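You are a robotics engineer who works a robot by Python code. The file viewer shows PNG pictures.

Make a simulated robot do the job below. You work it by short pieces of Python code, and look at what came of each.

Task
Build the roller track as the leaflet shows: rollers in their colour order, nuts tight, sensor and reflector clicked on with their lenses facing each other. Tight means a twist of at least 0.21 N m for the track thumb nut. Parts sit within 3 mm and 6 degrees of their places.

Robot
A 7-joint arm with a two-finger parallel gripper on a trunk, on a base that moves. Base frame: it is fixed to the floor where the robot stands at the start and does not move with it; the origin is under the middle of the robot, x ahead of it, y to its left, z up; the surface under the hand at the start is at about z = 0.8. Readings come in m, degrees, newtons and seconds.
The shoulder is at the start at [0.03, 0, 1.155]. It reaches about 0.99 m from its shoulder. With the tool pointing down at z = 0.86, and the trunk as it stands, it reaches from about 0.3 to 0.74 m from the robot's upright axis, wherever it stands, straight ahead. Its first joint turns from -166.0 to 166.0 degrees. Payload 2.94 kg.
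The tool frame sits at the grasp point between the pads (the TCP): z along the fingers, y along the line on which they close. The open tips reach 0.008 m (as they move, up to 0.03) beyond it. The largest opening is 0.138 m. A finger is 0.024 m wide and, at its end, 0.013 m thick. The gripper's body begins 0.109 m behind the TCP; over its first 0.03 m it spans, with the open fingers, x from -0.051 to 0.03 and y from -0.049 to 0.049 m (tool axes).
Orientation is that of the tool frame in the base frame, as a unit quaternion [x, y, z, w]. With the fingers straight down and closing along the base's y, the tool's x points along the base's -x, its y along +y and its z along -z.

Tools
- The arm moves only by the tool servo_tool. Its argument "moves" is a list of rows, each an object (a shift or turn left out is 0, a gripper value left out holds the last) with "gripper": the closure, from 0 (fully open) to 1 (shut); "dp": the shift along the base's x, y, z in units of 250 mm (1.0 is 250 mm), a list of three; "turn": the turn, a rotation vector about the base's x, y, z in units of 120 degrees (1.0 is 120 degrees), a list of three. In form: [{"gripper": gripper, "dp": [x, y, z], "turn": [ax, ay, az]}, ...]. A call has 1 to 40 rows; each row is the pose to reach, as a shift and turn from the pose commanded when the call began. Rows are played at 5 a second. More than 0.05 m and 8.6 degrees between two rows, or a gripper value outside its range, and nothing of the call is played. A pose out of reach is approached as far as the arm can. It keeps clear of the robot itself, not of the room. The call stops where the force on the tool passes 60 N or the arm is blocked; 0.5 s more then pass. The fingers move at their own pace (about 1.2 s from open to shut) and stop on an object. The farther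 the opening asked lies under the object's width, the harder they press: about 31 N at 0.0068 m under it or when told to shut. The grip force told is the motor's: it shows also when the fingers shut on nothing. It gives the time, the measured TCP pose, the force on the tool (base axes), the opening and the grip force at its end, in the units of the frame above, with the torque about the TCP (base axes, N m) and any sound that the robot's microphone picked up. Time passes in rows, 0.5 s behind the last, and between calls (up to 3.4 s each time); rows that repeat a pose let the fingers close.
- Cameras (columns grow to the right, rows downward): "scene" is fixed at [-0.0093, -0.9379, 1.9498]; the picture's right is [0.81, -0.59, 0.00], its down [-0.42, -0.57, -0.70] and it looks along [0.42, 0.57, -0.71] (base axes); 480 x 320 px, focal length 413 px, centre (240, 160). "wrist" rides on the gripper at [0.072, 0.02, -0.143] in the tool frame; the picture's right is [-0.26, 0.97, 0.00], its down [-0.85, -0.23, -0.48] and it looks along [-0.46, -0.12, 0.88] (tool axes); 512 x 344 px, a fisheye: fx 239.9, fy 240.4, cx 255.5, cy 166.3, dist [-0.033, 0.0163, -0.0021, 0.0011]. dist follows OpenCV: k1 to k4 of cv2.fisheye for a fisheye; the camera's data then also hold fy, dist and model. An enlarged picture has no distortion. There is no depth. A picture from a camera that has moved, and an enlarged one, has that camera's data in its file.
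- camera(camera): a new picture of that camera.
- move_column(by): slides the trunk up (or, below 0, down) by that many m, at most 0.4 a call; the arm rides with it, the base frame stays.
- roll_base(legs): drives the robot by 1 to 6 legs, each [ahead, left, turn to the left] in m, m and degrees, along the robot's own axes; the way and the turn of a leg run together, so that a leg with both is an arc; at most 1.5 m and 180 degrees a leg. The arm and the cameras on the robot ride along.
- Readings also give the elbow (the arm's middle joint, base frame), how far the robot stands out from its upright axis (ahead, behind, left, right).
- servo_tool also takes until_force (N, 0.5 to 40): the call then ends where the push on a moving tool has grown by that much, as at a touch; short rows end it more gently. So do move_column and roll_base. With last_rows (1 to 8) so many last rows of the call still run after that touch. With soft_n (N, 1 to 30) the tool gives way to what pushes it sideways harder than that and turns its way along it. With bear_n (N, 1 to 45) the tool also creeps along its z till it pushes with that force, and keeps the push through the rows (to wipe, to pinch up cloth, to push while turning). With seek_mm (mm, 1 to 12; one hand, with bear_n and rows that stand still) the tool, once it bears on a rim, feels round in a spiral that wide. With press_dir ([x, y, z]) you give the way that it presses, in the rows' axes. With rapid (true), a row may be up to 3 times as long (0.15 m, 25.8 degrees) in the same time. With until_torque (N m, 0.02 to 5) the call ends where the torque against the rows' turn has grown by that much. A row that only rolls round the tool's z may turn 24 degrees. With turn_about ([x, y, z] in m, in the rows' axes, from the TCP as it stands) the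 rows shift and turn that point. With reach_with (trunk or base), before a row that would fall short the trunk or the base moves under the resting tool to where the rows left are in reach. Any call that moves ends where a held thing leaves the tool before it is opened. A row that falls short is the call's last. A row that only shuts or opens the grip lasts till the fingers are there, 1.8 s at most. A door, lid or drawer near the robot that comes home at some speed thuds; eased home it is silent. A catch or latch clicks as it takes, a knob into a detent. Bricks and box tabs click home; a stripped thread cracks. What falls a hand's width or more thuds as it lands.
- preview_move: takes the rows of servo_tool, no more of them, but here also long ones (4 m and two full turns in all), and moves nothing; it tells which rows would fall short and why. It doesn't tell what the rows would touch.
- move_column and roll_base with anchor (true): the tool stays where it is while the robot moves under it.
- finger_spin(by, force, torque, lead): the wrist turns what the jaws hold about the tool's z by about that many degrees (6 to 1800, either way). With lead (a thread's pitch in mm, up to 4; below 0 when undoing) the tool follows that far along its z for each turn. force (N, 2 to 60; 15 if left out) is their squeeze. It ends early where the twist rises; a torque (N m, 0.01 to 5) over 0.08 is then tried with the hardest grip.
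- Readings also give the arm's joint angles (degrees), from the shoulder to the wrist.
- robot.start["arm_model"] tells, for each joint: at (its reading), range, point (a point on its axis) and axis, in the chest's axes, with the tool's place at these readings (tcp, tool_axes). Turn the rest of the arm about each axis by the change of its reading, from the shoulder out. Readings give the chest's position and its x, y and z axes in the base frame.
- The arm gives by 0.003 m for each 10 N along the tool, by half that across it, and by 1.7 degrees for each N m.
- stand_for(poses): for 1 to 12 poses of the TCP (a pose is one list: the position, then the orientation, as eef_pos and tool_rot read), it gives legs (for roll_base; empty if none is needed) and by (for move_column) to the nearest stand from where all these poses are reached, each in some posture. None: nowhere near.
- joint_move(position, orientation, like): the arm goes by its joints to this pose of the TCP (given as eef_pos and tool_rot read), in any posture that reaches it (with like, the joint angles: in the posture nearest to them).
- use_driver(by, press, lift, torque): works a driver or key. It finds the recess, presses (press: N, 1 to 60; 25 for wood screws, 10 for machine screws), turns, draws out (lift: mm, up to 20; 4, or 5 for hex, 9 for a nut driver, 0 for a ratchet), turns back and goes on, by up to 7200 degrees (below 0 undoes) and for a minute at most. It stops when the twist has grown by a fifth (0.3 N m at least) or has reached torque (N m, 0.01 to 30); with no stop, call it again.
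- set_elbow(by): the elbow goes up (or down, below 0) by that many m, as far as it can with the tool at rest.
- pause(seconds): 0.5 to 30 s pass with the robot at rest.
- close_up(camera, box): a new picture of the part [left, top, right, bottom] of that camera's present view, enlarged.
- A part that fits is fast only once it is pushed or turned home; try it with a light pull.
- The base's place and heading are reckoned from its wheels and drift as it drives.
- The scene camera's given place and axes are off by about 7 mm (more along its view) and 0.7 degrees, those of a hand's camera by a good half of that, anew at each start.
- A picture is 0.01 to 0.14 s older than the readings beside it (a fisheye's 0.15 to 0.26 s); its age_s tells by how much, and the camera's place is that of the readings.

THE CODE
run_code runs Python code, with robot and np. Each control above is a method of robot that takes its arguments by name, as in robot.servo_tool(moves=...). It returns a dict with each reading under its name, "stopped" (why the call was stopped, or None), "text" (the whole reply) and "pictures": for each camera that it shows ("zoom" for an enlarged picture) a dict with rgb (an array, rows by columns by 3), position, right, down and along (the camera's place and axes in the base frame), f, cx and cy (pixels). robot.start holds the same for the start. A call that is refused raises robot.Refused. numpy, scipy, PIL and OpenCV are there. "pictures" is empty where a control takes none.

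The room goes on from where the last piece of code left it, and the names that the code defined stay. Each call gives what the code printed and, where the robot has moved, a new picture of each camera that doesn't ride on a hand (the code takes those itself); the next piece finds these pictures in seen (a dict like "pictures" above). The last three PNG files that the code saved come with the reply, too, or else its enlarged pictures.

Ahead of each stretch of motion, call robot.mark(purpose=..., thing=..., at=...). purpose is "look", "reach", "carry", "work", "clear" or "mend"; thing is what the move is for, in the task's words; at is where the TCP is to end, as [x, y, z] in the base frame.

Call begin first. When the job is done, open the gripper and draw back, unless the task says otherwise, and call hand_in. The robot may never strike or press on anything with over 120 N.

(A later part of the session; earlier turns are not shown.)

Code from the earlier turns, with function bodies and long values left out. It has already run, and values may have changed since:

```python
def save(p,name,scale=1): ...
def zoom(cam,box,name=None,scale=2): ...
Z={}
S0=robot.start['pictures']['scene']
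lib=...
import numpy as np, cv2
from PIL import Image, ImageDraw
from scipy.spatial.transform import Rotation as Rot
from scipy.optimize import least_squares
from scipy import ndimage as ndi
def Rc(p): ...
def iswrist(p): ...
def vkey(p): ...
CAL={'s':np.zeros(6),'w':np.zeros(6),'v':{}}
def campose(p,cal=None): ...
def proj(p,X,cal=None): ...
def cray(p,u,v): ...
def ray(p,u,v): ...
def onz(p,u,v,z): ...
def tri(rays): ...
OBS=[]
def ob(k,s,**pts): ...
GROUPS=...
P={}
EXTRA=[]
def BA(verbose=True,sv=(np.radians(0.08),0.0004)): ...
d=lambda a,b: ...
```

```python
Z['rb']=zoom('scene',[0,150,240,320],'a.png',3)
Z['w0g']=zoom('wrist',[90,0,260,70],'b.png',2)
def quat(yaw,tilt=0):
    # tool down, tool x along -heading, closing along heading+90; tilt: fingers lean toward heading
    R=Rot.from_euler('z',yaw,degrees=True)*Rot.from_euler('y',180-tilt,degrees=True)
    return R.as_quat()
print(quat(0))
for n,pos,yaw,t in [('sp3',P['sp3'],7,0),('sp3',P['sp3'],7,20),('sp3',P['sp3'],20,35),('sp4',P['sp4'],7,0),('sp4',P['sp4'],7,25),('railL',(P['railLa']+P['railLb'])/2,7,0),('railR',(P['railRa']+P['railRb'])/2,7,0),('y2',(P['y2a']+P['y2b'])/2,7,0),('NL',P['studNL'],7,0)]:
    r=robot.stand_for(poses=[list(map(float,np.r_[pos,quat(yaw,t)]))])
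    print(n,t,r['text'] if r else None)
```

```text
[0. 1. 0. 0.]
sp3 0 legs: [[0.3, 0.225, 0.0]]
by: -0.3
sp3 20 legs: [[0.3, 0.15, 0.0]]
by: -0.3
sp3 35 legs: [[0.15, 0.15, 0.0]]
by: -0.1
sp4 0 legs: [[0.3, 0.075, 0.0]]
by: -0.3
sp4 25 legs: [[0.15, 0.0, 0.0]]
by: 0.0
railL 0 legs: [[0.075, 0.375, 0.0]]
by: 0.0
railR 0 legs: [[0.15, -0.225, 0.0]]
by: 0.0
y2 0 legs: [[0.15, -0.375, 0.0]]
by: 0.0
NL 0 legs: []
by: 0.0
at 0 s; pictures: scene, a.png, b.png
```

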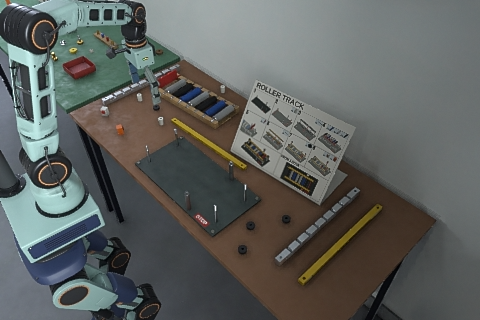

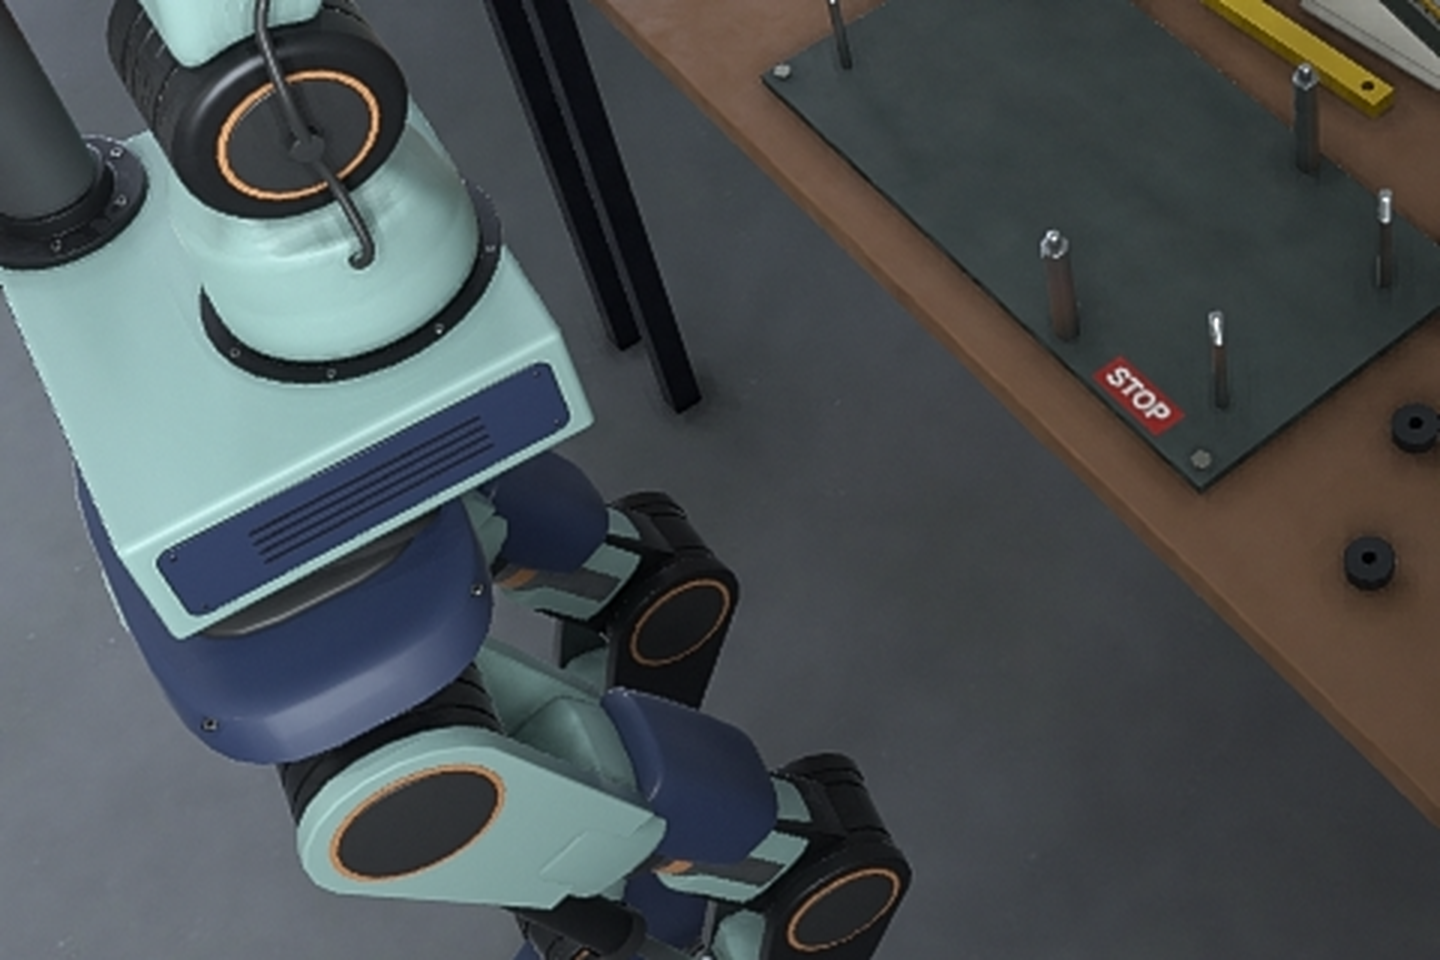

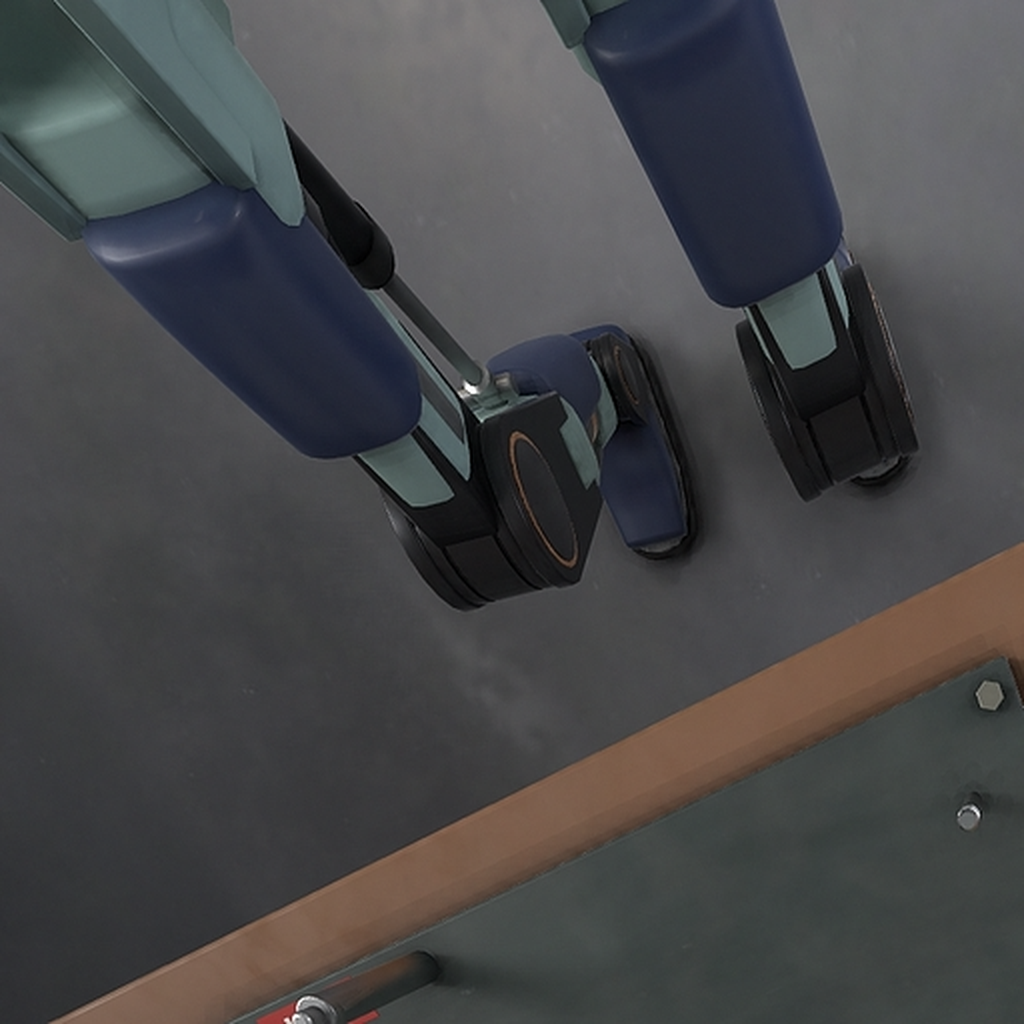

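```python
p=Z['rb']
def ony(p,u,v,y):
    o,d=ray(p,u,v); return o+d*(y-o[1])/d[1]
print('flange',ony(p,350/3,265/3,0),'shoulder',ony(p,300/3,150/3,-0.06))
zt=ony(p,350/3,265/3,0)[2]
for uv in [(552,330),(125,555)]: print('chest top',onz(p,uv[0]/3,uv[1]/3,zt))
yy=onz(p,552/3,330/3,zt)[1]
for n,uv,y in [('chest bot',(595,420),yy),('chest bot',(185,640),yy),('pelvis front',(490,600),-0.12),('hip',(415,822),-0.19),('hipfront',(665,830),-0.19),('pad top',(620,692),-0.08),('pad low',(775,810),-0.16),('knee',(845,910),-0.17),('knee f',(910,880),-0.17)]:
    print(n,ony(p,uv[0]/3,uv[1]/3,y))
# triangulate thigh pad corners w/ wrist
q=Z['w0g']
print(tri([ray(p,620/3,692/3),ray(q,232/2,205/2)]))
print(tri([ray(p,765/3,775/3),ray(q,415/2,425/2)]))
print('legs',onz(p,680/3,410/3,0),onz(p,625/3,348/3,0))
AM=robot.start['arm_model']
def fk(qd):
    R=np.eye(3);t=np.zeros(3); pts=[]
    for i in range(7):
        a=np.array(AM['axis'][i]);a=a/np.linalg.norm(a);c=np.array(AM['point'][i])
        pts.append(R@c+t)
        Ri=Rot.from_rotvec(a*np.radians(qd[i]-AM['at'][i])).as_matrix()
        t=t+R@(c-Ri@c);R=R@Ri
    return R@np.array(AM['tcp'])+t,R@np.array(AM['tool_axes']).T,np.array(pts)
for j4 in [2,5,10,15,20,25,30,40]:
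    t,R,pts=fk([0,0,0,j4,0,0,0]); print(j4,np.linalg.norm(pts[5]-pts[1]))
print(fk([0,0,0,0,0,0,0]))
```

```text
flange [0.0299 0.     1.0052] shoulder [ 0.0294 -0.06    1.1471]
chest top [ 0.0978 -0.103   1.0052]
chest top [-0.116  -0.1108  1.0052]
chest bot [ 0.1014 -0.103   0.9252]
chest bot [-0.1162 -0.103   0.9192]
pelvis front [ 0.016  -0.12    0.8512]
hip [-0.0646 -0.19    0.8064]
hipfront [ 0.0437 -0.19    0.6684]
pad top [ 0.0603 -0.08    0.6513]
pad low [ 0.1093 -0.16    0.5684]
knee [ 0.1276 -0.17    0.4206]
knee f [ 0.175 -0.17   0.406]
(array([ 0.0569, -0.0942,  0.6748]), [0.002402132441966812, 0.0024021324419667557])
(array([ 0.1099, -0.1148,  0.541 ]), [0.00824643780449415, 0.008246437804494125])
legs [0.2764 0.6152 0.    ] [0.264  0.7228 0.    ]
2 0.7111411722054893
5 0.712363141656594
10 0.7133147792356487
15 0.712908847164585
20 0.711146118612665
25 0.7080299510195475
30 0.7035662797462899
40 0.6906329850306653
(array([0.03  , 0.0001, 0.9821]), array([[ 1.    ,  0.0001, -0.0001],
       [-0.0001,  1.    ,  0.    ],
       [ 0.0001, -0.    ,  1.    ]]), array([[ 0.03  ,  0.    , -0.14  ],
       [ 0.03  ,  0.    ,  0.    ],
       [ 0.03  ,  0.    ,  0.108 ],
       [ 0.0642,  0.    ,  0.36  ],
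       [ 0.03  ,  0.    ,  0.472 ],
       [ 0.03  , -0.    ,  0.7101],
       [ 0.03  , -0.    ,  0.7801]]))
at 0 s; pictures: none, as the robot has not moved
```

```python
LOG=[]
def rd(r,show=True):
    global LAST
    LAST=r; LOG.append(r.get('text'))
    if show:
        R=Rot.from_quat(r['tool_rot']).as_matrix()
        print('t',r['clock'],'pos',np.array(r['eef_pos']),'yaw %.2f'%np.degrees(np.arctan2(-R[0,1],R[1,1])),'z',R[:,2],'F',r['ft_force'],'M',r['moment'],'gap',r['finger_gap'],'gf',r['grasp_force'],'stop',r['stopped'])
    return r
robot.mark(purpose='reach',thing='spacer',at=[0.489,0.464,1.125])
r=rd(robot.roll_base(legs=[[0.075,0.291,0]]))
print(r['text'])
W=robot.camera(camera='wrist')['pictures']['wrist']; save(W,'a.png',2)
```

```text
t 3.3 pos [0.4882 0.4712 1.126 ] yaw 0.23 z [ 0.  0. -1.] F [1.0, -0.7, 0.1] M [0.02, 0.0, 0.02] gap 0.1383 gf 0.2 stop None
clock: 3.3
eef_pos: [0.4882, 0.4712, 1.126]
tool_rot: [-0.002, 1.0, 0.0, 0.0]
ft_force: [1.0, -0.7, 0.1]
moment: [0.02, 0.0, 0.02]
finger_gap: 0.1383
grasp_force: 0.2
joint angles: [-1.7, 9.0, 25.1, 105.3, -4.2, 66.6, 28.1]
elbow: [0.1954, 0.3145, 1.5043]
trunk travel left (down, up): [-0.375, 0.079]
robot x, y, heading: [0.0781, 0.297, -0.1]
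stands out: [0.464, 0.283, 0.283, 0.283]
chest position: [0.078, 0.2969, 1.1549]
chest axes: [[1.0, 0.0038, 0.0], [-0.0038, 1.0, 0.0003], [0.0, -0.0003, 1.0]]
at 3 s; pictures: scene, a.png
```

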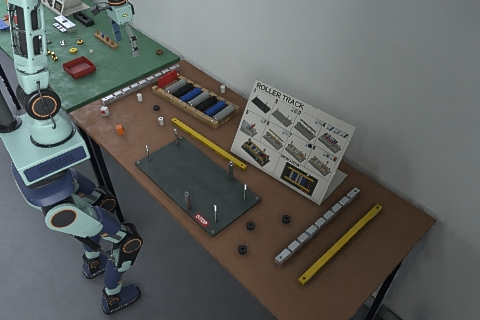

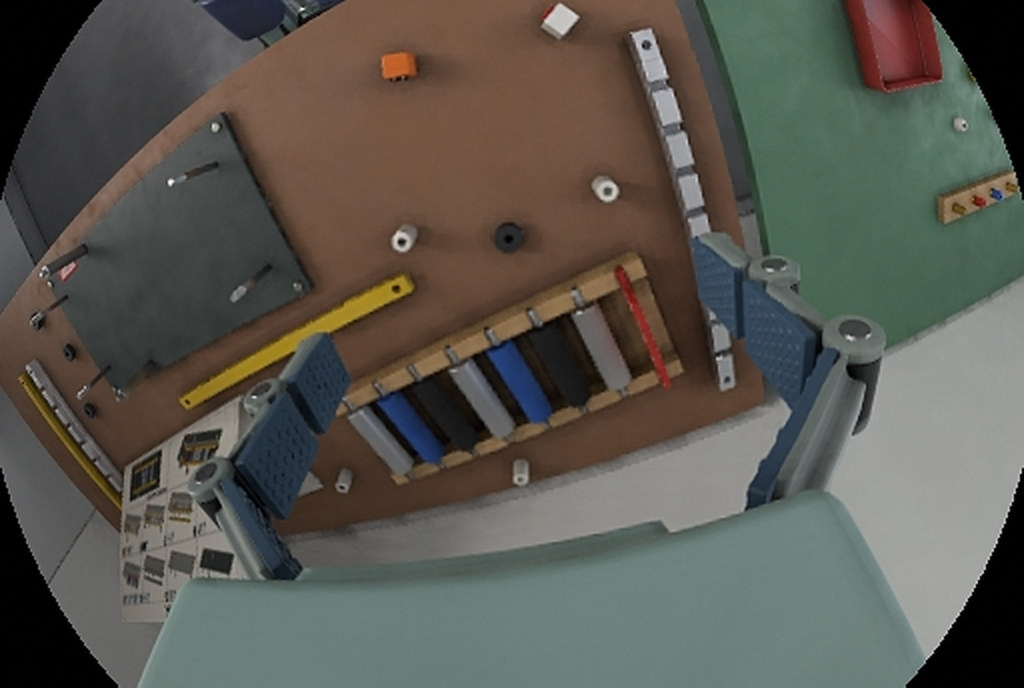

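```python
lib2=r'''
STAND=[0]; DRIFT={0:np.zeros(3)}; BASEP={0:np.zeros(3)}
def driftT(k,D=None):
    d=(D or DRIFT)[k]; b=BASEP[k]; R=Rot.from_euler('z',d[2]).as_matrix()
    return R,b-R@b+np.array([d[0],d[1],0])
def to_world(X,k=None):
    R,t=driftT(STAND[0] if k is None else k); return np.asarray(X)@R.T+t
def to_rep(X,k=None):
    R,t=driftT(STAND[0] if k is None else k); return (np.asarray(X)-t)@R
def campose(p,cal=None):
    cal=cal or CAL
    R=Rc(p); o=np.array(p['position'],float)
    w=iswrist(p)
    c=cal['w'] if w else cal['s']
    o=o+R@c[3:]; R=R@Rot.from_rotvec(c[:3]).as_matrix()
    if w:
        v=cal['v'].get(vkey(p))
        if v is not None:
            R=Rot.from_rotvec(v[:3]).as_matrix()@R; o=o+v[3:]
        Rd,t=driftT(p.get('stand',0)); R=Rd@R; o=Rd@o+t
    return R,o
def cam(name):
    p=robot.camera(camera=name)['pictures'][name]; p['stand']=STAND[0]; return p
def zoom(c,box,name=None,scale=2):
    p=robot.close_up(camera=c,box=[float(b) for b in box])['pictures']['zoom']; p['stand']=STAND[0]
    if name: save(p,name,scale)
    return p
def zat(W,X,h=None,name=None,scale=2):
    u,v=proj(W,X)
    if iswrist(W):
        h=h or 35; u=np.clip(u,h,512-h); v=np.clip(v,h,344-h)
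        return zoom('wrist',[u-h,v-h,u+h,v+h],name,scale)
    h=h or 26.6; u=np.clip(u,1.5*h,480-1.5*h); v=np.clip(v,h,320-h)
    return zoom('scene',[u-1.5*h,v-h,u+1.5*h,v+h],name,scale)
def samp(img,uv):
    return ndi.map_coordinates(img,[uv[...,1]-0.5,uv[...,0]-0.5],order=1,mode='nearest')
def rect(p,X,half,res=0.0001,ax=None):
    g=np.arange(-half,half+res/2,res); a,b=np.meshgrid(g,g)
    e1,e2=ax if ax is not None else (np.array([0,-1.,0]),np.array([-1.,0,0]))
    uv=proj(p,X+a[...,None]*e1+b[...,None]*e2).astype(np.float32)-0.5
    return cv2.remap(p['rgb'],uv[...,0],uv[...,1],cv2.INTER_CUBIC)
def fitcirc(p,X,r,pol,search=0.004,fitr=True,arc=None):
    # pol=+1: darker inside; -1: brighter inside; 0 either
    g=np.log(p['rgb'].astype(float).mean(2)+12); g=ndi.gaussian_filter(g,0.7)
    X=np.array(X,float)
    th=np.linspace(0,2*np.pi,72,endpoint=False)
    if arc is not None: th=np.radians(np.linspace(arc[0],arc[1],60))
    n=np.c_[np.cos(th),np.sin(th),0*th]
    R,o=campose(p); px=np.linalg.norm(X-o)/p['f']
    dl=max(px*1.0,0.00015)
    def score(C,r):
        a=samp(g,proj(p,C[:,None]+n*(r+dl)))-samp(g,proj(p,C[:,None]+n*(r-dl)))
        a=a*pol if pol else np.abs(a)
        return (np.sign(a)*np.sqrt(np.abs(a))).mean(1)
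    gg=np.arange(-search,search+1e-9,0.0002); a,b=np.meshgrid(gg,gg)
    C=X+np.c_[a.ravel(),b.ravel(),0*a.ravel()]
    c=C[np.argmax(score(C,r))]
    for it in range(3):
        w=max(0.0007,1.5*px); s=np.linspace(-w,w,41)
        pts=c+n[:,None]*(r+s)[None,:,None]
        I=samp(ndi.gaussian_filter(p['rgb'].astype(float).mean(2),0.7),proj(p,pts)); G=np.gradient(I,axis=1); G=G*pol if pol else np.abs(G)
        G=np.clip(G,0,None); G2=np.clip(G-0.6*G.max(1,keepdims=True),0,None)+1e-9
        se=(G2*s).sum(1)/G2.sum(1); wt=np.sqrt(np.clip(G.max(1),1e-6,np.percentile(G.max(1),60))); wt/=wt.max()
        E=c+n*(r+se)[:,None]
        f=lambda x:wt*(np.linalg.norm(E[:,:2]-x[:2],axis=1)-(x[2] if fitr else r))/0.0001
        so=least_squares(f,[c[0],c[1],r],loss='cauchy',x_scale=0.001)
        c=np.r_[so.x[:2],X[2]]; r=so.x[2] if fitr else r
    return c,r,float(np.median(np.abs(so.fun))*0.1)
def tile(p,c,r,label,half=0.012):
    im=rect(p,c,half,half/120).copy(); im=np.clip(255*(im/255.)**0.7,0,255).astype(np.uint8)
    for t in np.linspace(0,2*np.pi,24,endpoint=False):
        cv2.circle(im,(int(round(120+r/half*120*np.cos(t))),int(round(120+r/half*120*np.sin(t)))),1,(255,0,255),-1)
    cv2.drawMarker(im,(120,120),(0,255,0),cv2.MARKER_CROSS,8,1)
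    cv2.putText(im,label,(3,14),cv2.FONT_HERSHEY_SIMPLEX,0.5,(0,255,255),1); return im
def montage(ts,name,nc=6):
    if not ts: return
    h,w=ts[0].shape[:2]; nc=min(nc,len(ts)); nr=(len(ts)+nc-1)//nc
    M=np.zeros((nr*h,nc*w,3),np.uint8)
    for i,t in enumerate(ts): M[i//nc*h:(i//nc+1)*h,i%nc*w:(i%nc+1)*w]=t
    Image.fromarray(M).save(name)
FEAT={'sp':(0.0043,1),'nut':(0.004,1),'rail':(0.0047,1),'y':(0.0047,1),'bolt':(0.0055,-1),'stud':(0.003,0),'post':(0.0035,0)}
def feat(n):
    for k in FEAT:
        if n.startswith(k): return FEAT[k]
def measure(W,names,search=0.004,tag='',out='m.png',h=None):
    res=[];ts=[]
    for n in names:
        r,pol=feat(n); p=zat(W,P[n],h)
        c,r,e=fitcirc(p,P[n],r,pol,search); u,v=proj(p,c)
        res.append((p,n,u,v,tag)); ts.append(tile(p,c,r,n))
        print(n,'d',np.round((c-P[n])[:2]*1e3,2),'r %.2f e %.2f'%(r*1e3,e))
    montage(ts,out); return res
def BA(verbose=True,sv=(np.radians(0.08),0.0004)):
    names=sorted({o[1] for o in OBS})
    for n in names:
        if n not in P:
            o=[o for o in OBS if o[1]==n][0]; P[n]=onz(o[0],o[2],o[3],0.83)
    vk=sorted({vkey(o[0]) for o in OBS if iswrist(o[0])}); nv=len(vk); ns=len(DRIFT)
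    x0=np.r_[CAL['s'],CAL['w'],np.concatenate([CAL['v'].get(k,np.zeros(6)) for k in vk]),np.concatenate([DRIFT[k] for k in range(ns)]),np.concatenate([P[n] for n in names])]
    idx={n:i for i,n in enumerate(names)}
    dirs=np.array([cray(o[0],o[2],o[3]) for o in OBS])
    R0=np.array([Rc(o[0]) for o in OBS]); O0=np.array([o[0]['position'] for o in OBS],float)
    w=np.array([iswrist(o[0]) for o in OBS]); vi=np.array([vk.index(vkey(o[0])) if iswrist(o[0]) else -1 for o in OBS])
    si=np.array([o[0].get('stand',0) if iswrist(o[0]) else -1 for o in OBS]); B=np.array([BASEP[k] for k in range(ns)]+[np.zeros(3)])[si]
    pi=np.array([idx[o[1]] for o in OBS]); sig=np.array([max(0.5/o[0]['f']*dirs[i][2]**1.5,0.0002) for i,o in enumerate(OBS)])
    e1=np.cross(dirs,[0,1,0]); e1/=np.linalg.norm(e1,axis=1)[:,None]; e2=np.cross(dirs,e1)
    i0=12+6*nv; i1=i0+3*ns
    def parts(x):
        s=x[:6];wc=x[6:12];V=np.vstack([x[12:i0].reshape(-1,6),np.zeros(6)]);D=np.vstack([x[i0:i1].reshape(-1,3),np.zeros(3)]);X=x[i1:].reshape(-1,3)
        Rs=Rot.from_rotvec([s[:3],wc[:3]]).as_matrix()[w.astype(int)]
        c=np.where(w[:,None],wc,s)
        o=O0+np.einsum('nij,nj->ni',R0,c[:,3:])+V[vi,3:]
        Rd=Rot.from_rotvec(D*[0,0,1]).as_matrix()[si]
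        R=Rd@Rot.from_rotvec(V[:,:3]).as_matrix()[vi]@R0@Rs
        o=np.einsum('nij,nj->ni',Rd,o-B)+B+D[si]*[1,1,0]
        q=np.einsum('nij,ni->nj',R,X[pi]-o); dist=np.linalg.norm(q,axis=1); q/=dist[:,None]
        return s,wc,V,D,X,np.c_[(q*e1).sum(1),(q*e2).sum(1)],dist
    def res(x):
        s,wc,V,D,X,e,dist=parts(x)
        r=[(e/np.hypot(sig,0.00012/dist)[:,None]).ravel(),s[:3]/np.radians(.5),s[3:]/np.array([.005,.005,.01]),wc[:3]/np.radians(.3),wc[3:]/.003,(V[:,:3]/sv[0]).ravel(),(V[:,3:]/sv[1]).ravel(),
           (D/np.array([.01,.01,.015])).ravel(),D[REF[0]]/1e-5]
        for g,nn in GROUPS.items():
            zs=np.array([X[idx[n],2] for n in nn if n in idx])
            if len(zs): r.append((zs-zs.mean())/0.0001)
        DD={n:X[i] for n,i in idx.items()}
        for f in EXTRA: r.append(np.atleast_1d(f(DD)))
        return np.concatenate(r)
    sol=least_squares(res,x0,x_scale=0.001,loss='soft_l1',f_scale=2.0,max_nfev=40)
    s,wc,V,D,X,e,dist=parts(sol.x)
    CAL['s']=s.copy();CAL['w']=wc.copy()
    for i,k in enumerate(vk): CAL['v'][k]=V[i].copy()
    for k in range(ns): DRIFT[k]=D[k].copy()
    C=np.linalg.pinv(sol.jac.T@sol.jac); sd=np.sqrt(np.diag(C))
    for n in names: P[n]=X[idx[n]].copy()
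    if verbose:
        print('cost %.1f'%sol.cost,'n',len(OBS))
        print('scene',np.degrees(s[:3]),s[3:]*1e3); print('wrist',np.degrees(wc[:3]),wc[3:]*1e3,'sd',np.round(np.degrees(sd[6:9]),2),np.round(sd[9:12]*1e3,2))
        print('drift',{k:np.round(DRIFT[k]*[1e3,1e3,57.3],2).tolist() for k in DRIFT})
        for i,o in enumerate(OBS):
            m=np.linalg.norm(e[i])*dist[i]*1e3
            if m>0.7: print('  res',o[4],o[1],round(m,2),'mm')
        if verbose>1:
            for i in range(nv): print('view',np.array(vk[i][:3]),np.degrees(V[i,:3]),V[i,3:]*1e3)
        for n in names:
            if verbose>1 or n.startswith(('stud','post')): print(n,P[n],np.round(sd[i1+3*idx[n]:][:3]*1e3,1))
'''
open('lib2.py','w').write(lib2); exec(lib2)
REF=[0]
STAND[0]=1; DRIFT[1]=np.zeros(3); BASEP[1]=np.array([0.078,0.297,0])
W=cam('wrist')
new=measure(W,['sp1','sp2','sp3','sp4','nut0','railLa','railLb','y1a','y1b','boltNL','boltFL','studNL','studFL'],0.008,'w1','a.png')
S=cam('scene')
newS=measure(S,['sp1','sp2','sp3','nut0','nut1','nut2','nut3','railLa','railLb','railRa','railRb','y1a','y1b','y2a','y2b','boltNL','boltFL','boltNR','boltFR','studNL','studFL','studNR','studFR','postN','postF'],0.001,'s1','b.png')
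```

```text
sp1 d [ 2.51 -2.11] r 4.57 e 0.02
sp2 d [ 2.94 -2.73] r 4.58 e 0.04
sp3 d [ 1.96 -3.26] r 4.51 e 0.04
sp4 d [ 1.69 -2.49] r 4.49 e 0.03
nut0 d [ 2.65 -4.19] r 4.48 e 0.06
railLa d [ 2.58 -3.87] r 4.81 e 0.04
railLb d [ 2.84 -4.49] r 4.76 e 0.05
y1a d [ 2.14 -3.2 ] r 4.76 e 0.03
y1b d [ 1.78 -1.6 ] r 4.75 e 0.05
boltNL d [ 2.35 -3.07] r 5.25 e 0.15
boltFL d [ 2.3  -3.21] r 5.41 e 0.13
studNL d [ 2.6  -3.37] r 2.97 e 0.04
studFL d [ 2.85 -3.32] r 2.98 e 0.04
sp1 d [-0.41 -0.1 ] r 4.40 e 0.04
sp2 d [-0.23 -0.35] r 4.42 e 0.05
sp3 d [-0.14 -0.13] r 4.37 e 0.05
nut0 d [-0.13 -0.19] r 4.25 e 0.06
nut1 d [-0.16 -0.14] r 4.34 e 0.05
nut2 d [-0.04  0.02] r 4.34 e 0.06
nut3 d [-0.11 -0.09] r 4.41 e 0.06
railLa d [-0.22 -0.58] r 4.76 e 0.05
railLb d [-0.28 -0.23] r 4.62 e 0.09
railRa d [-0.11 -0.31] r 4.77 e 0.08
railRb d [-0.29 -0.08] r 4.75 e 0.04
y1a d [-0.35 -0.14] r 4.71 e 0.05
y1b d [-0.21 -0.25] r 4.77 e 0.05
y2a d [-0.02 -0.05] r 4.79 e 0.04
y2b d [-0.16 -0.05] r 4.74 e 0.04
boltNL d [-0.25 -0.33] r 5.37 e 0.13
boltFL d [-0.21 -0.02] r 5.54 e 0.10
boltNR d [-0.28 -0.19] r 5.51 e 0.14
boltFR d [-0.09 -0.24] r 5.51 e 0.15
studNL d [-0.34  0.  ] r 3.07 e 0.07
studFL d [0.3  0.32] r 3.27 e 0.13
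studNR d [ 0.01 -0.07] r 2.97 e 0.10
studFR d [-0.16 -0.42] r 3.39 e 0.12
postN d [-0.87 -0.29] r 3.75 e 0.14
postF d [-0.3  -0.19] r 3.81 e 0.08
at 3 s; pictures: a.png, b.png
```

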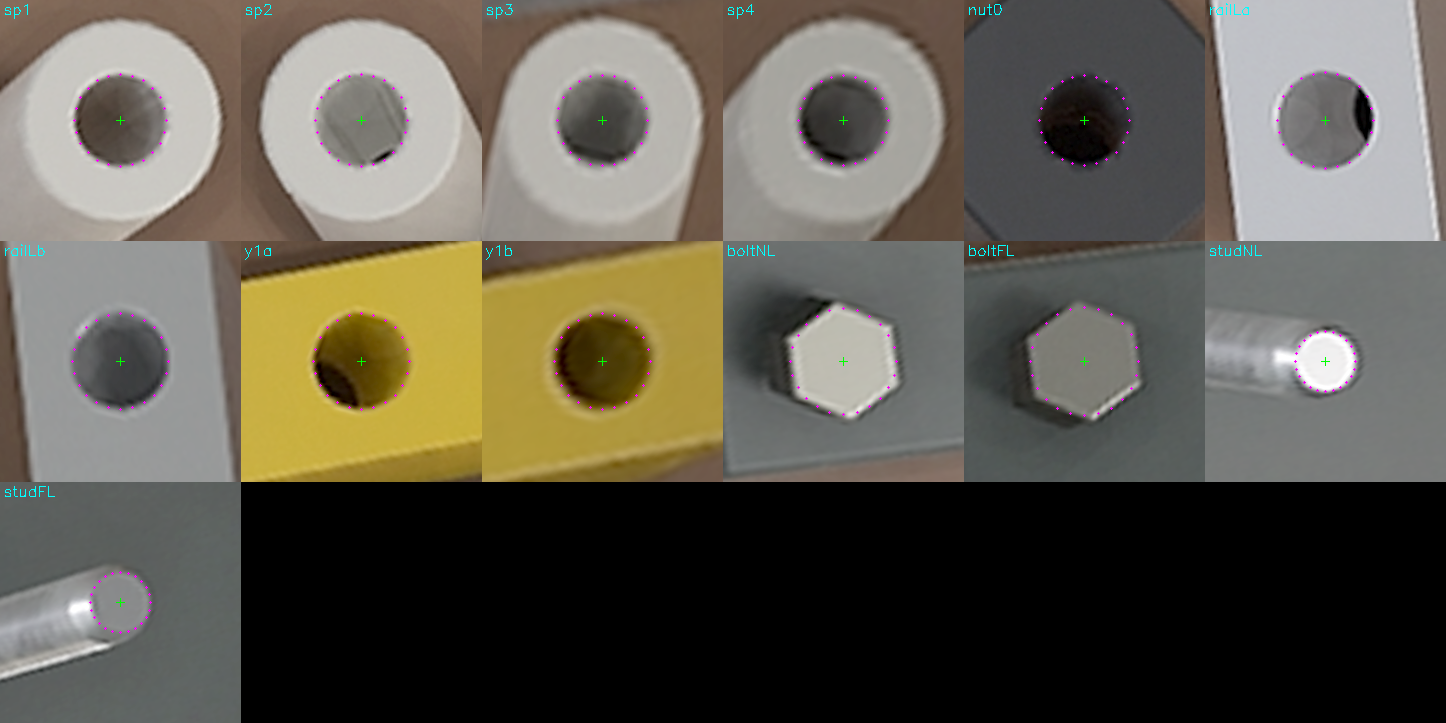

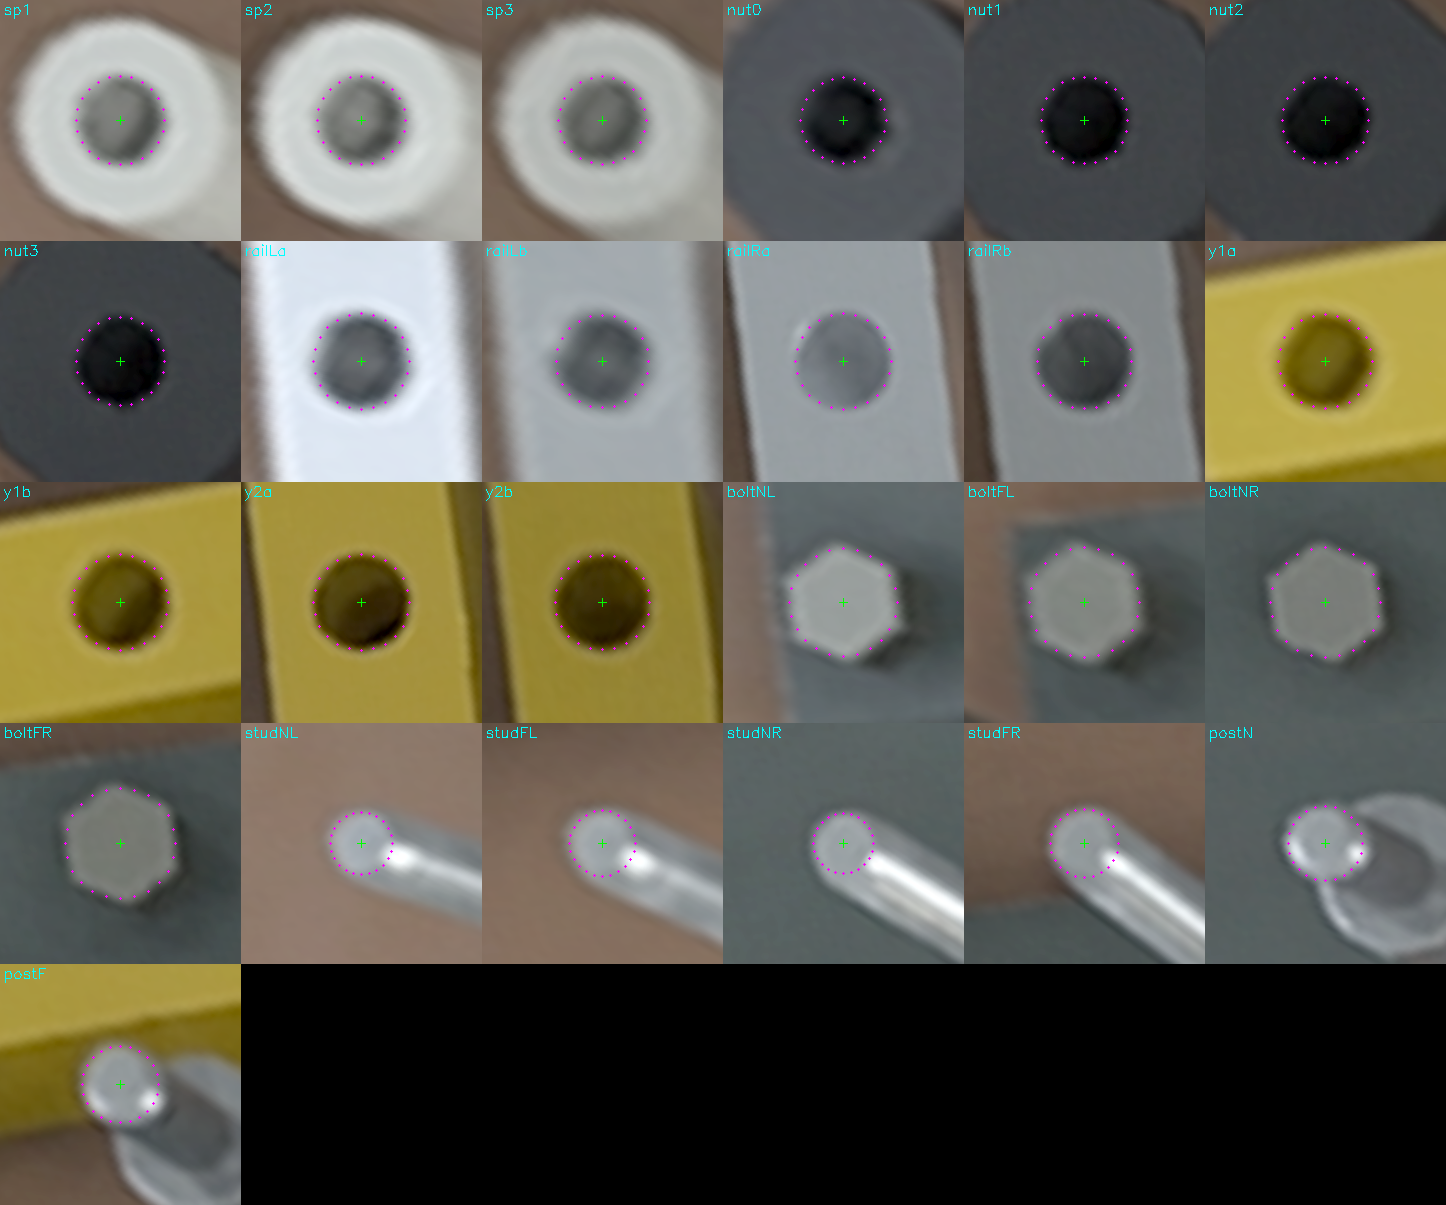

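```python
FEAT={'sp':(0.00455,1),'nut':(0.0044,1),'rail':(0.00475,1),'y':(0.00475,1),'bolt':(0.0054,-1),'stud':(0.003,0),'post':(0.0037,0)}
old=OBS[:]
OBS=[]
for p,n,u,v,k in old:
    if n.startswith(('tray','lab','post')): OBS.append((p,n,u,v,k)); continue
    if not iswrist(p):
        if n.startswith('stud'): OBS.append((p,n,u,v,k))
        continue
    X=onz(p,u,v,P[n][2]); c,r,e=fitcirc(p,X,*feat(n),0.0006); u2,v2=proj(p,c)
    if np.linalg.norm(c-X)<0.0008: OBS.append((p,n,u2,v2,k))
    else: print('skip',k,n,c-X)
OBS+=new+[o for o in newS if not o[1].startswith(('stud','post'))]
BA(2)
lib3=r'''
def RT(yaw,tilt=0): return Rot.from_euler('z',yaw,degrees=True)*Rot.from_euler('y',180-tilt,degrees=True)
def pose(): return np.array(LAST['eef_pos']),Rot.from_quat(LAST['tool_rot'])
CMD={'p':None,'R':None,'g':0.0}
def resync():
    CMD['p'],CMD['R']=pose()
def mkpath(pts,blend):
    out=[pts[0]]
    for i in range(1,len(pts)-1):
        a,b,c=pts[i-1],pts[i],pts[i+1]; la=np.linalg.norm(b-a); lc=np.linalg.norm(c-b)
        if la<1e-6 or lc<1e-6: continue
        bl=blend[i-1] if np.ndim(blend) else blend
        ra=min(bl,la*(0.5 if i>1 else 0.9)); rc=min(bl,lc*(0.5 if i<len(pts)-2 else 0.9))
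        A=b+(a-b)*ra/la; C=b+(c-b)*rc/lc
        for t in np.linspace(0,1,12): out.append((1-t)**2*A+2*t*(1-t)*b+t*t*C)
    out.append(pts[-1]); out=np.array(out)
    s=np.r_[0,np.cumsum(np.linalg.norm(np.diff(out,axis=0),axis=1))]
    return out,s
def plan(wps,R=None,g=None,step=0.042,acc=0.014,blend=0.04,rw=(0,1),gw=(0,1),rv=None,hold=0,nmin=1):
    p0,R0,g0=CMD['p'],CMD['R'],CMD['g']
    path,s=mkpath([p0]+[np.array(w,float) for w in wps],blend); L=s[-1]
    if rv is None: rv=(R*R0.inv()).as_rotvec() if R is not None else np.zeros(3)
    rv=np.array(rv,float)
    for n in range(nmin,200):
        k=np.arange(n); w=np.minimum(np.minimum((k+0.7)*acc,(n-k-0.5)*acc*0.8),step)
        if w.sum()<L: continue
        f=np.cumsum(w)/w.sum()
        t=(k+1)/n
        def win(ab):
            a,b=ab
            ta=np.interp(a,np.r_[0,f],np.r_[0,t]); tb=np.interp(b,np.r_[0,f],np.r_[0,t])
            return np.clip((t-ta)/(tb-ta),0,1)
        x=win(rw); fr=0.5*x+0.5*x*x*(3-2*x)
        if np.max(np.diff(np.r_[0,fr]))*np.degrees(np.linalg.norm(rv))>8.3: continue
        fg=win(gw); break
    rows=[]
    for i in range(n):
        q=np.array([np.interp(f[i]*L,s,path[:,j]) for j in range(3)]) if L>1e-9 else p0
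        rows.append({'dp':((q-p0)/0.25).tolist(),'turn':(rv*fr[i]/np.radians(120)).tolist(),'gripper':float(g0 if g is None else g0+(g-g0)*fg[i])})
    rows+=[rows[-1]]*hold
    return rows
def play(rows,show=True,**kw):
    r=robot.servo_tool(moves=rows,**kw); rd(r,show)
    CMD['g']=rows[-1].get('gripper',CMD['g'])
    pe=CMD['p']+np.array(rows[-1].get('dp',[0,0,0]))*0.25; Re=Rot.from_rotvec(np.array(rows[-1].get('turn',[0,0,0]))*np.radians(120))*CMD['R']
    if r['stopped'] or 'bear_n' in kw or 'soft_n' in kw: resync(); print(extra(r))
    else:
        CMD['p'],CMD['R']=pe,Re
        if show: print('   err mm',np.round((pose()[0]-pe)*1e3,1),'deg',np.round(np.degrees((pose()[1]*Re.inv()).as_rotvec()),2),extra(r))
    return r
def extra(r):
    skip=('clock','eef_pos','tool_rot','ft_force','moment','finger_gap','grasp_force','joint angles','elbow','trunk travel','robot x','stands out','chest')
    return ' | '.join(l for l in r['text'].split('\n') if not l.startswith(skip))
def go(wps,R=None,g=None,kw={},**k):
    return play(plan(wps,R,g,**k),**kw)
def pv(wps,R=None,**k):
    r=robot.preview_move(moves=plan(wps,R,**k)); print(r['text']); return r
def mark(purpose,thing,at): robot.mark(purpose=purpose,thing=thing,at=[float(a) for a in at])
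'''
open('lib3.py','w').write(lib3); exec(lib3)
resync()
T=to_rep(P['sp2']); tgt=T+[0,0,0.055]
pv([tgt+[0,0,0.08],tgt],RT(30),g=0.68)
```

```text
skip w0a sp2 [0.001  0.0003 0.    ]
skip w0e studNR [ 0.0004 -0.0007  0.    ]
skip w0e studFR [ 0.0009 -0.0011  0.    ]
cost 9.2 n 68
scene [-0.0403 -0.0081  0.0355] [0.2257 1.3433 2.5696]
wrist [-0.2096  0.02    0.0275] [ 0.1991  0.2293 -0.4456] sd [0.09 0.12 0.18] [2.92 2.77 2.8 ]
drift {0: [0.0, -0.0, -0.0], 1: [-3.01, 3.78, 0.02]}
view [0.3408 0.1931 1.2682] [0.0439 0.0208 0.0008] [ 0.0055 -0.0025 -0.0474]
view [0.4175 0.4913 1.268 ] [-0.0455 -0.0358 -0.0018] [-0.0048  0.006   0.0564]
boltFL [0.5407 0.2154 0.8084] [3.3 3.2 4.3]
boltFR [ 0.5941 -0.2197  0.8084] [3.3 3.6 4.3]
boltNL [0.3351 0.1902 0.8084] [2.9 3.  4.2]
boltNR [ 0.3885 -0.2449  0.8084] [2.8 3.4 4.2]
lab1 [ 0.3776 -0.2129  0.8043] [2.8 3.3 4.3]
lab2 [ 0.3995 -0.2098  0.8043] [2.8 3.3 4.3]
nut0 [0.5545 0.4566 0.8096] [3.7 4.1 4.3]
nut1 [ 0.5047 -0.2996  0.8096] [3.  3.7 4.3]
nut2 [ 0.6187 -0.3493  0.8096] [3.4 4.1 4.3]
nut3 [ 0.4273 -0.3578  0.8096] [3.  3.9 4.3]
postF [ 0.5751 -0.0904  0.8967] [3.2 3.2 3.8]
postN [ 0.3755 -0.1148  0.8967] [2.7 3.  3.8]
railLa [0.3945 0.6302 0.8201] [3.7 4.9 4.2]
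railLb [0.7845 0.6728 0.8201] [5.1 5.3 4.2]
railRa [ 0.5006 -0.4582  0.8201] [3.2 4.5 4.2]
railRb [ 0.8903 -0.4099  0.8201] [4.8 4.9 4.2]
sp1 [0.5243 0.3559 0.8246] [3.4 3.6 4.2]
sp2 [0.5266 0.5617 0.8246] [3.8 4.6 4.2]
sp3 [0.8671 0.3893 0.8246] [5.  4.1 4.2]
sp4 [0.8307 0.1358 0.8246] [4.5 3.5 4.2]
studFL [0.5072 0.1879 0.8911] [3.1 3.1 3.8]
studFR [ 0.5552 -0.2011  0.8911] [3.1 3.4 3.8]
studNL [0.3737 0.1718 0.8911] [2.9 2.9 3.8]
studNR [ 0.4218 -0.2173  0.8912] [2.8 3.3 3.8]
trayFR [0.8428 0.2238 0.8212] [4.6 3.7 4.2]
trayNR [0.6917 0.1901 0.8212] [3.8 3.3 4.2]
y1a [0.5757 0.3267 0.8084] [3.5 3.5 4.3]
y1b [ 0.6478 -0.0585  0.8083] [3.5 3.2 4.3]
y2a [ 0.516  -0.5504  0.8083] [3.3 5.  4.3]
y2b [ 0.9057 -0.5027  0.8083] [4.9 5.4 4.3]
every row is in reach
at 3 s; pictures: scene
```

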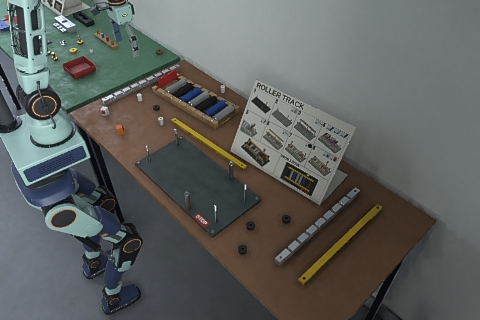

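```python
mark('reach','spacer',tgt)
go([tgt+[0,0,0.08],tgt],RT(30),g=0.68,rw=(0,0.85),gw=(0,0.8))
print(LAST['joint angles'])
W=cam('wrist'); save(W,'a.png',2)
new=measure(W,['sp2','sp1','nut0','railLa','y1a'],0.004,'w2','b.png')
S=cam('scene'); Z['g1']=zat(S,to_world(pose()[0])+[0,0,-0.01],name='c.png')
```

```text
t 5.6 pos [0.5303 0.5591 0.8801] yaw 29.91 z [-0.0019 -0.0005 -1.    ] F [-0.5, 0.1, 0.0] M [0.0, -0.01, 0.02] gap 0.0444 gf 0.0 stop None
   err mm [0.6 1.4 0.5] deg [-0.03  0.11 -0.09] joints allow a turn about the tool's z of: [220.0, -220.0]
[-14.7, 42.3, 22.0, 102.3, -23.0, 39.9, 19.7]
sp2 d [-0.4   0.98] r 4.61 e 0.02
sp1 d [-0.23 -0.36] r 4.61 e 0.02
nut0 d [-0.16  0.47] r 4.42 e 0.02
railLa d [-0.93  1.11] r 4.84 e 0.04
y1a d [ 0.09 -0.58] r 4.88 e 0.03
at 6 s; pictures: scene, a.png, b.png, c.png
```

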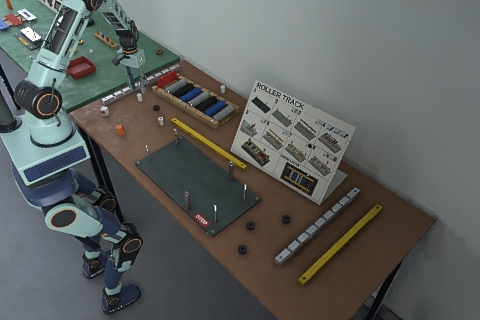

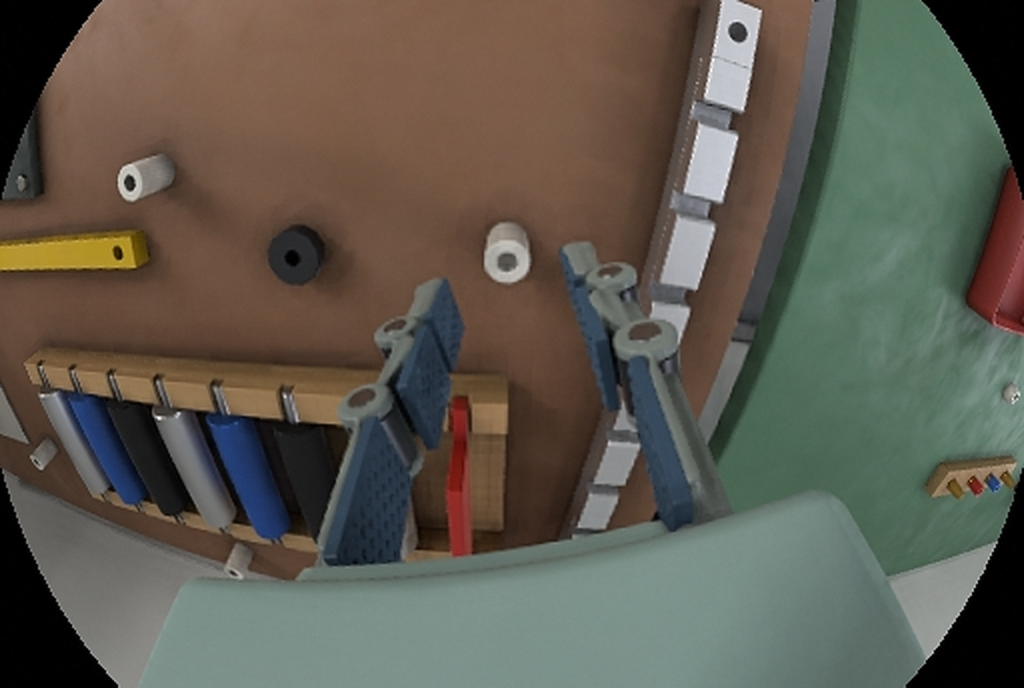

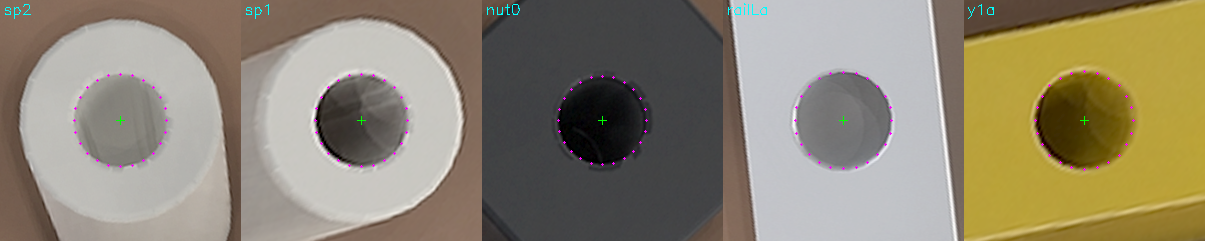

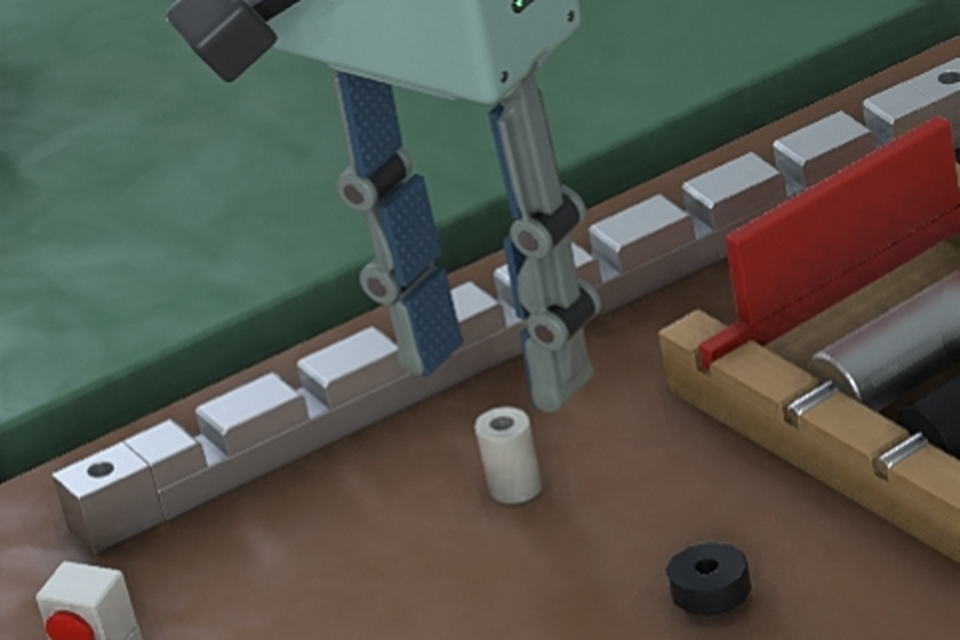

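```python
OBS+=new
BA(1)
print(P['sp2'],P['sp1'])
def toolw():
    p,R=pose(); Rd,t=driftT(STAND[0]); return Rd@p+t,Rd@R.as_matrix()
def t2w(x):
    p,R=toolw(); return p+np.asarray(x)@R.T
def w2t(X):
    p,R=toolw(); return (np.asarray(X)-p)@R
Z['g2']=zat(W,t2w([0,0,0.005]),65,'a.png',2)
Z['g3']=zat(S,t2w([0,0,0.01]),16,'b.png',3)
```

```text
cost 10.1 n 73
scene [-0.0369 -0.0571 -0.0224] [-1.0125  0.9287  6.225 ]
wrist [-0.2123  0.0791 -0.0267] [-0.8954 -1.243  -1.3873] sd [0.09 0.11 0.17] [1.42 1.78 2.59]
drift {0: [0.0, -0.0, -0.0], 1: [-3.69, 2.78, 0.02]}
postF [ 0.5728 -0.0896  0.8982] [1.8 2.1 2.9]
postN [ 0.3739 -0.1142  0.8982] [1.7 1.8 2.9]
studFL [0.5047 0.1876 0.8926] [1.5 1.7 2.9]
studFR [ 0.553  -0.2     0.8926] [2.  2.2 2.9]
studNL [0.3717 0.1714 0.8926] [1.4 1.5 2.9]
studNR [ 0.4201 -0.2163  0.8926] [1.9 2.  2.9]
[0.5235 0.5601 0.8263] [0.5215 0.355  0.8263]
at 6 s; pictures: a.png, b.png
```

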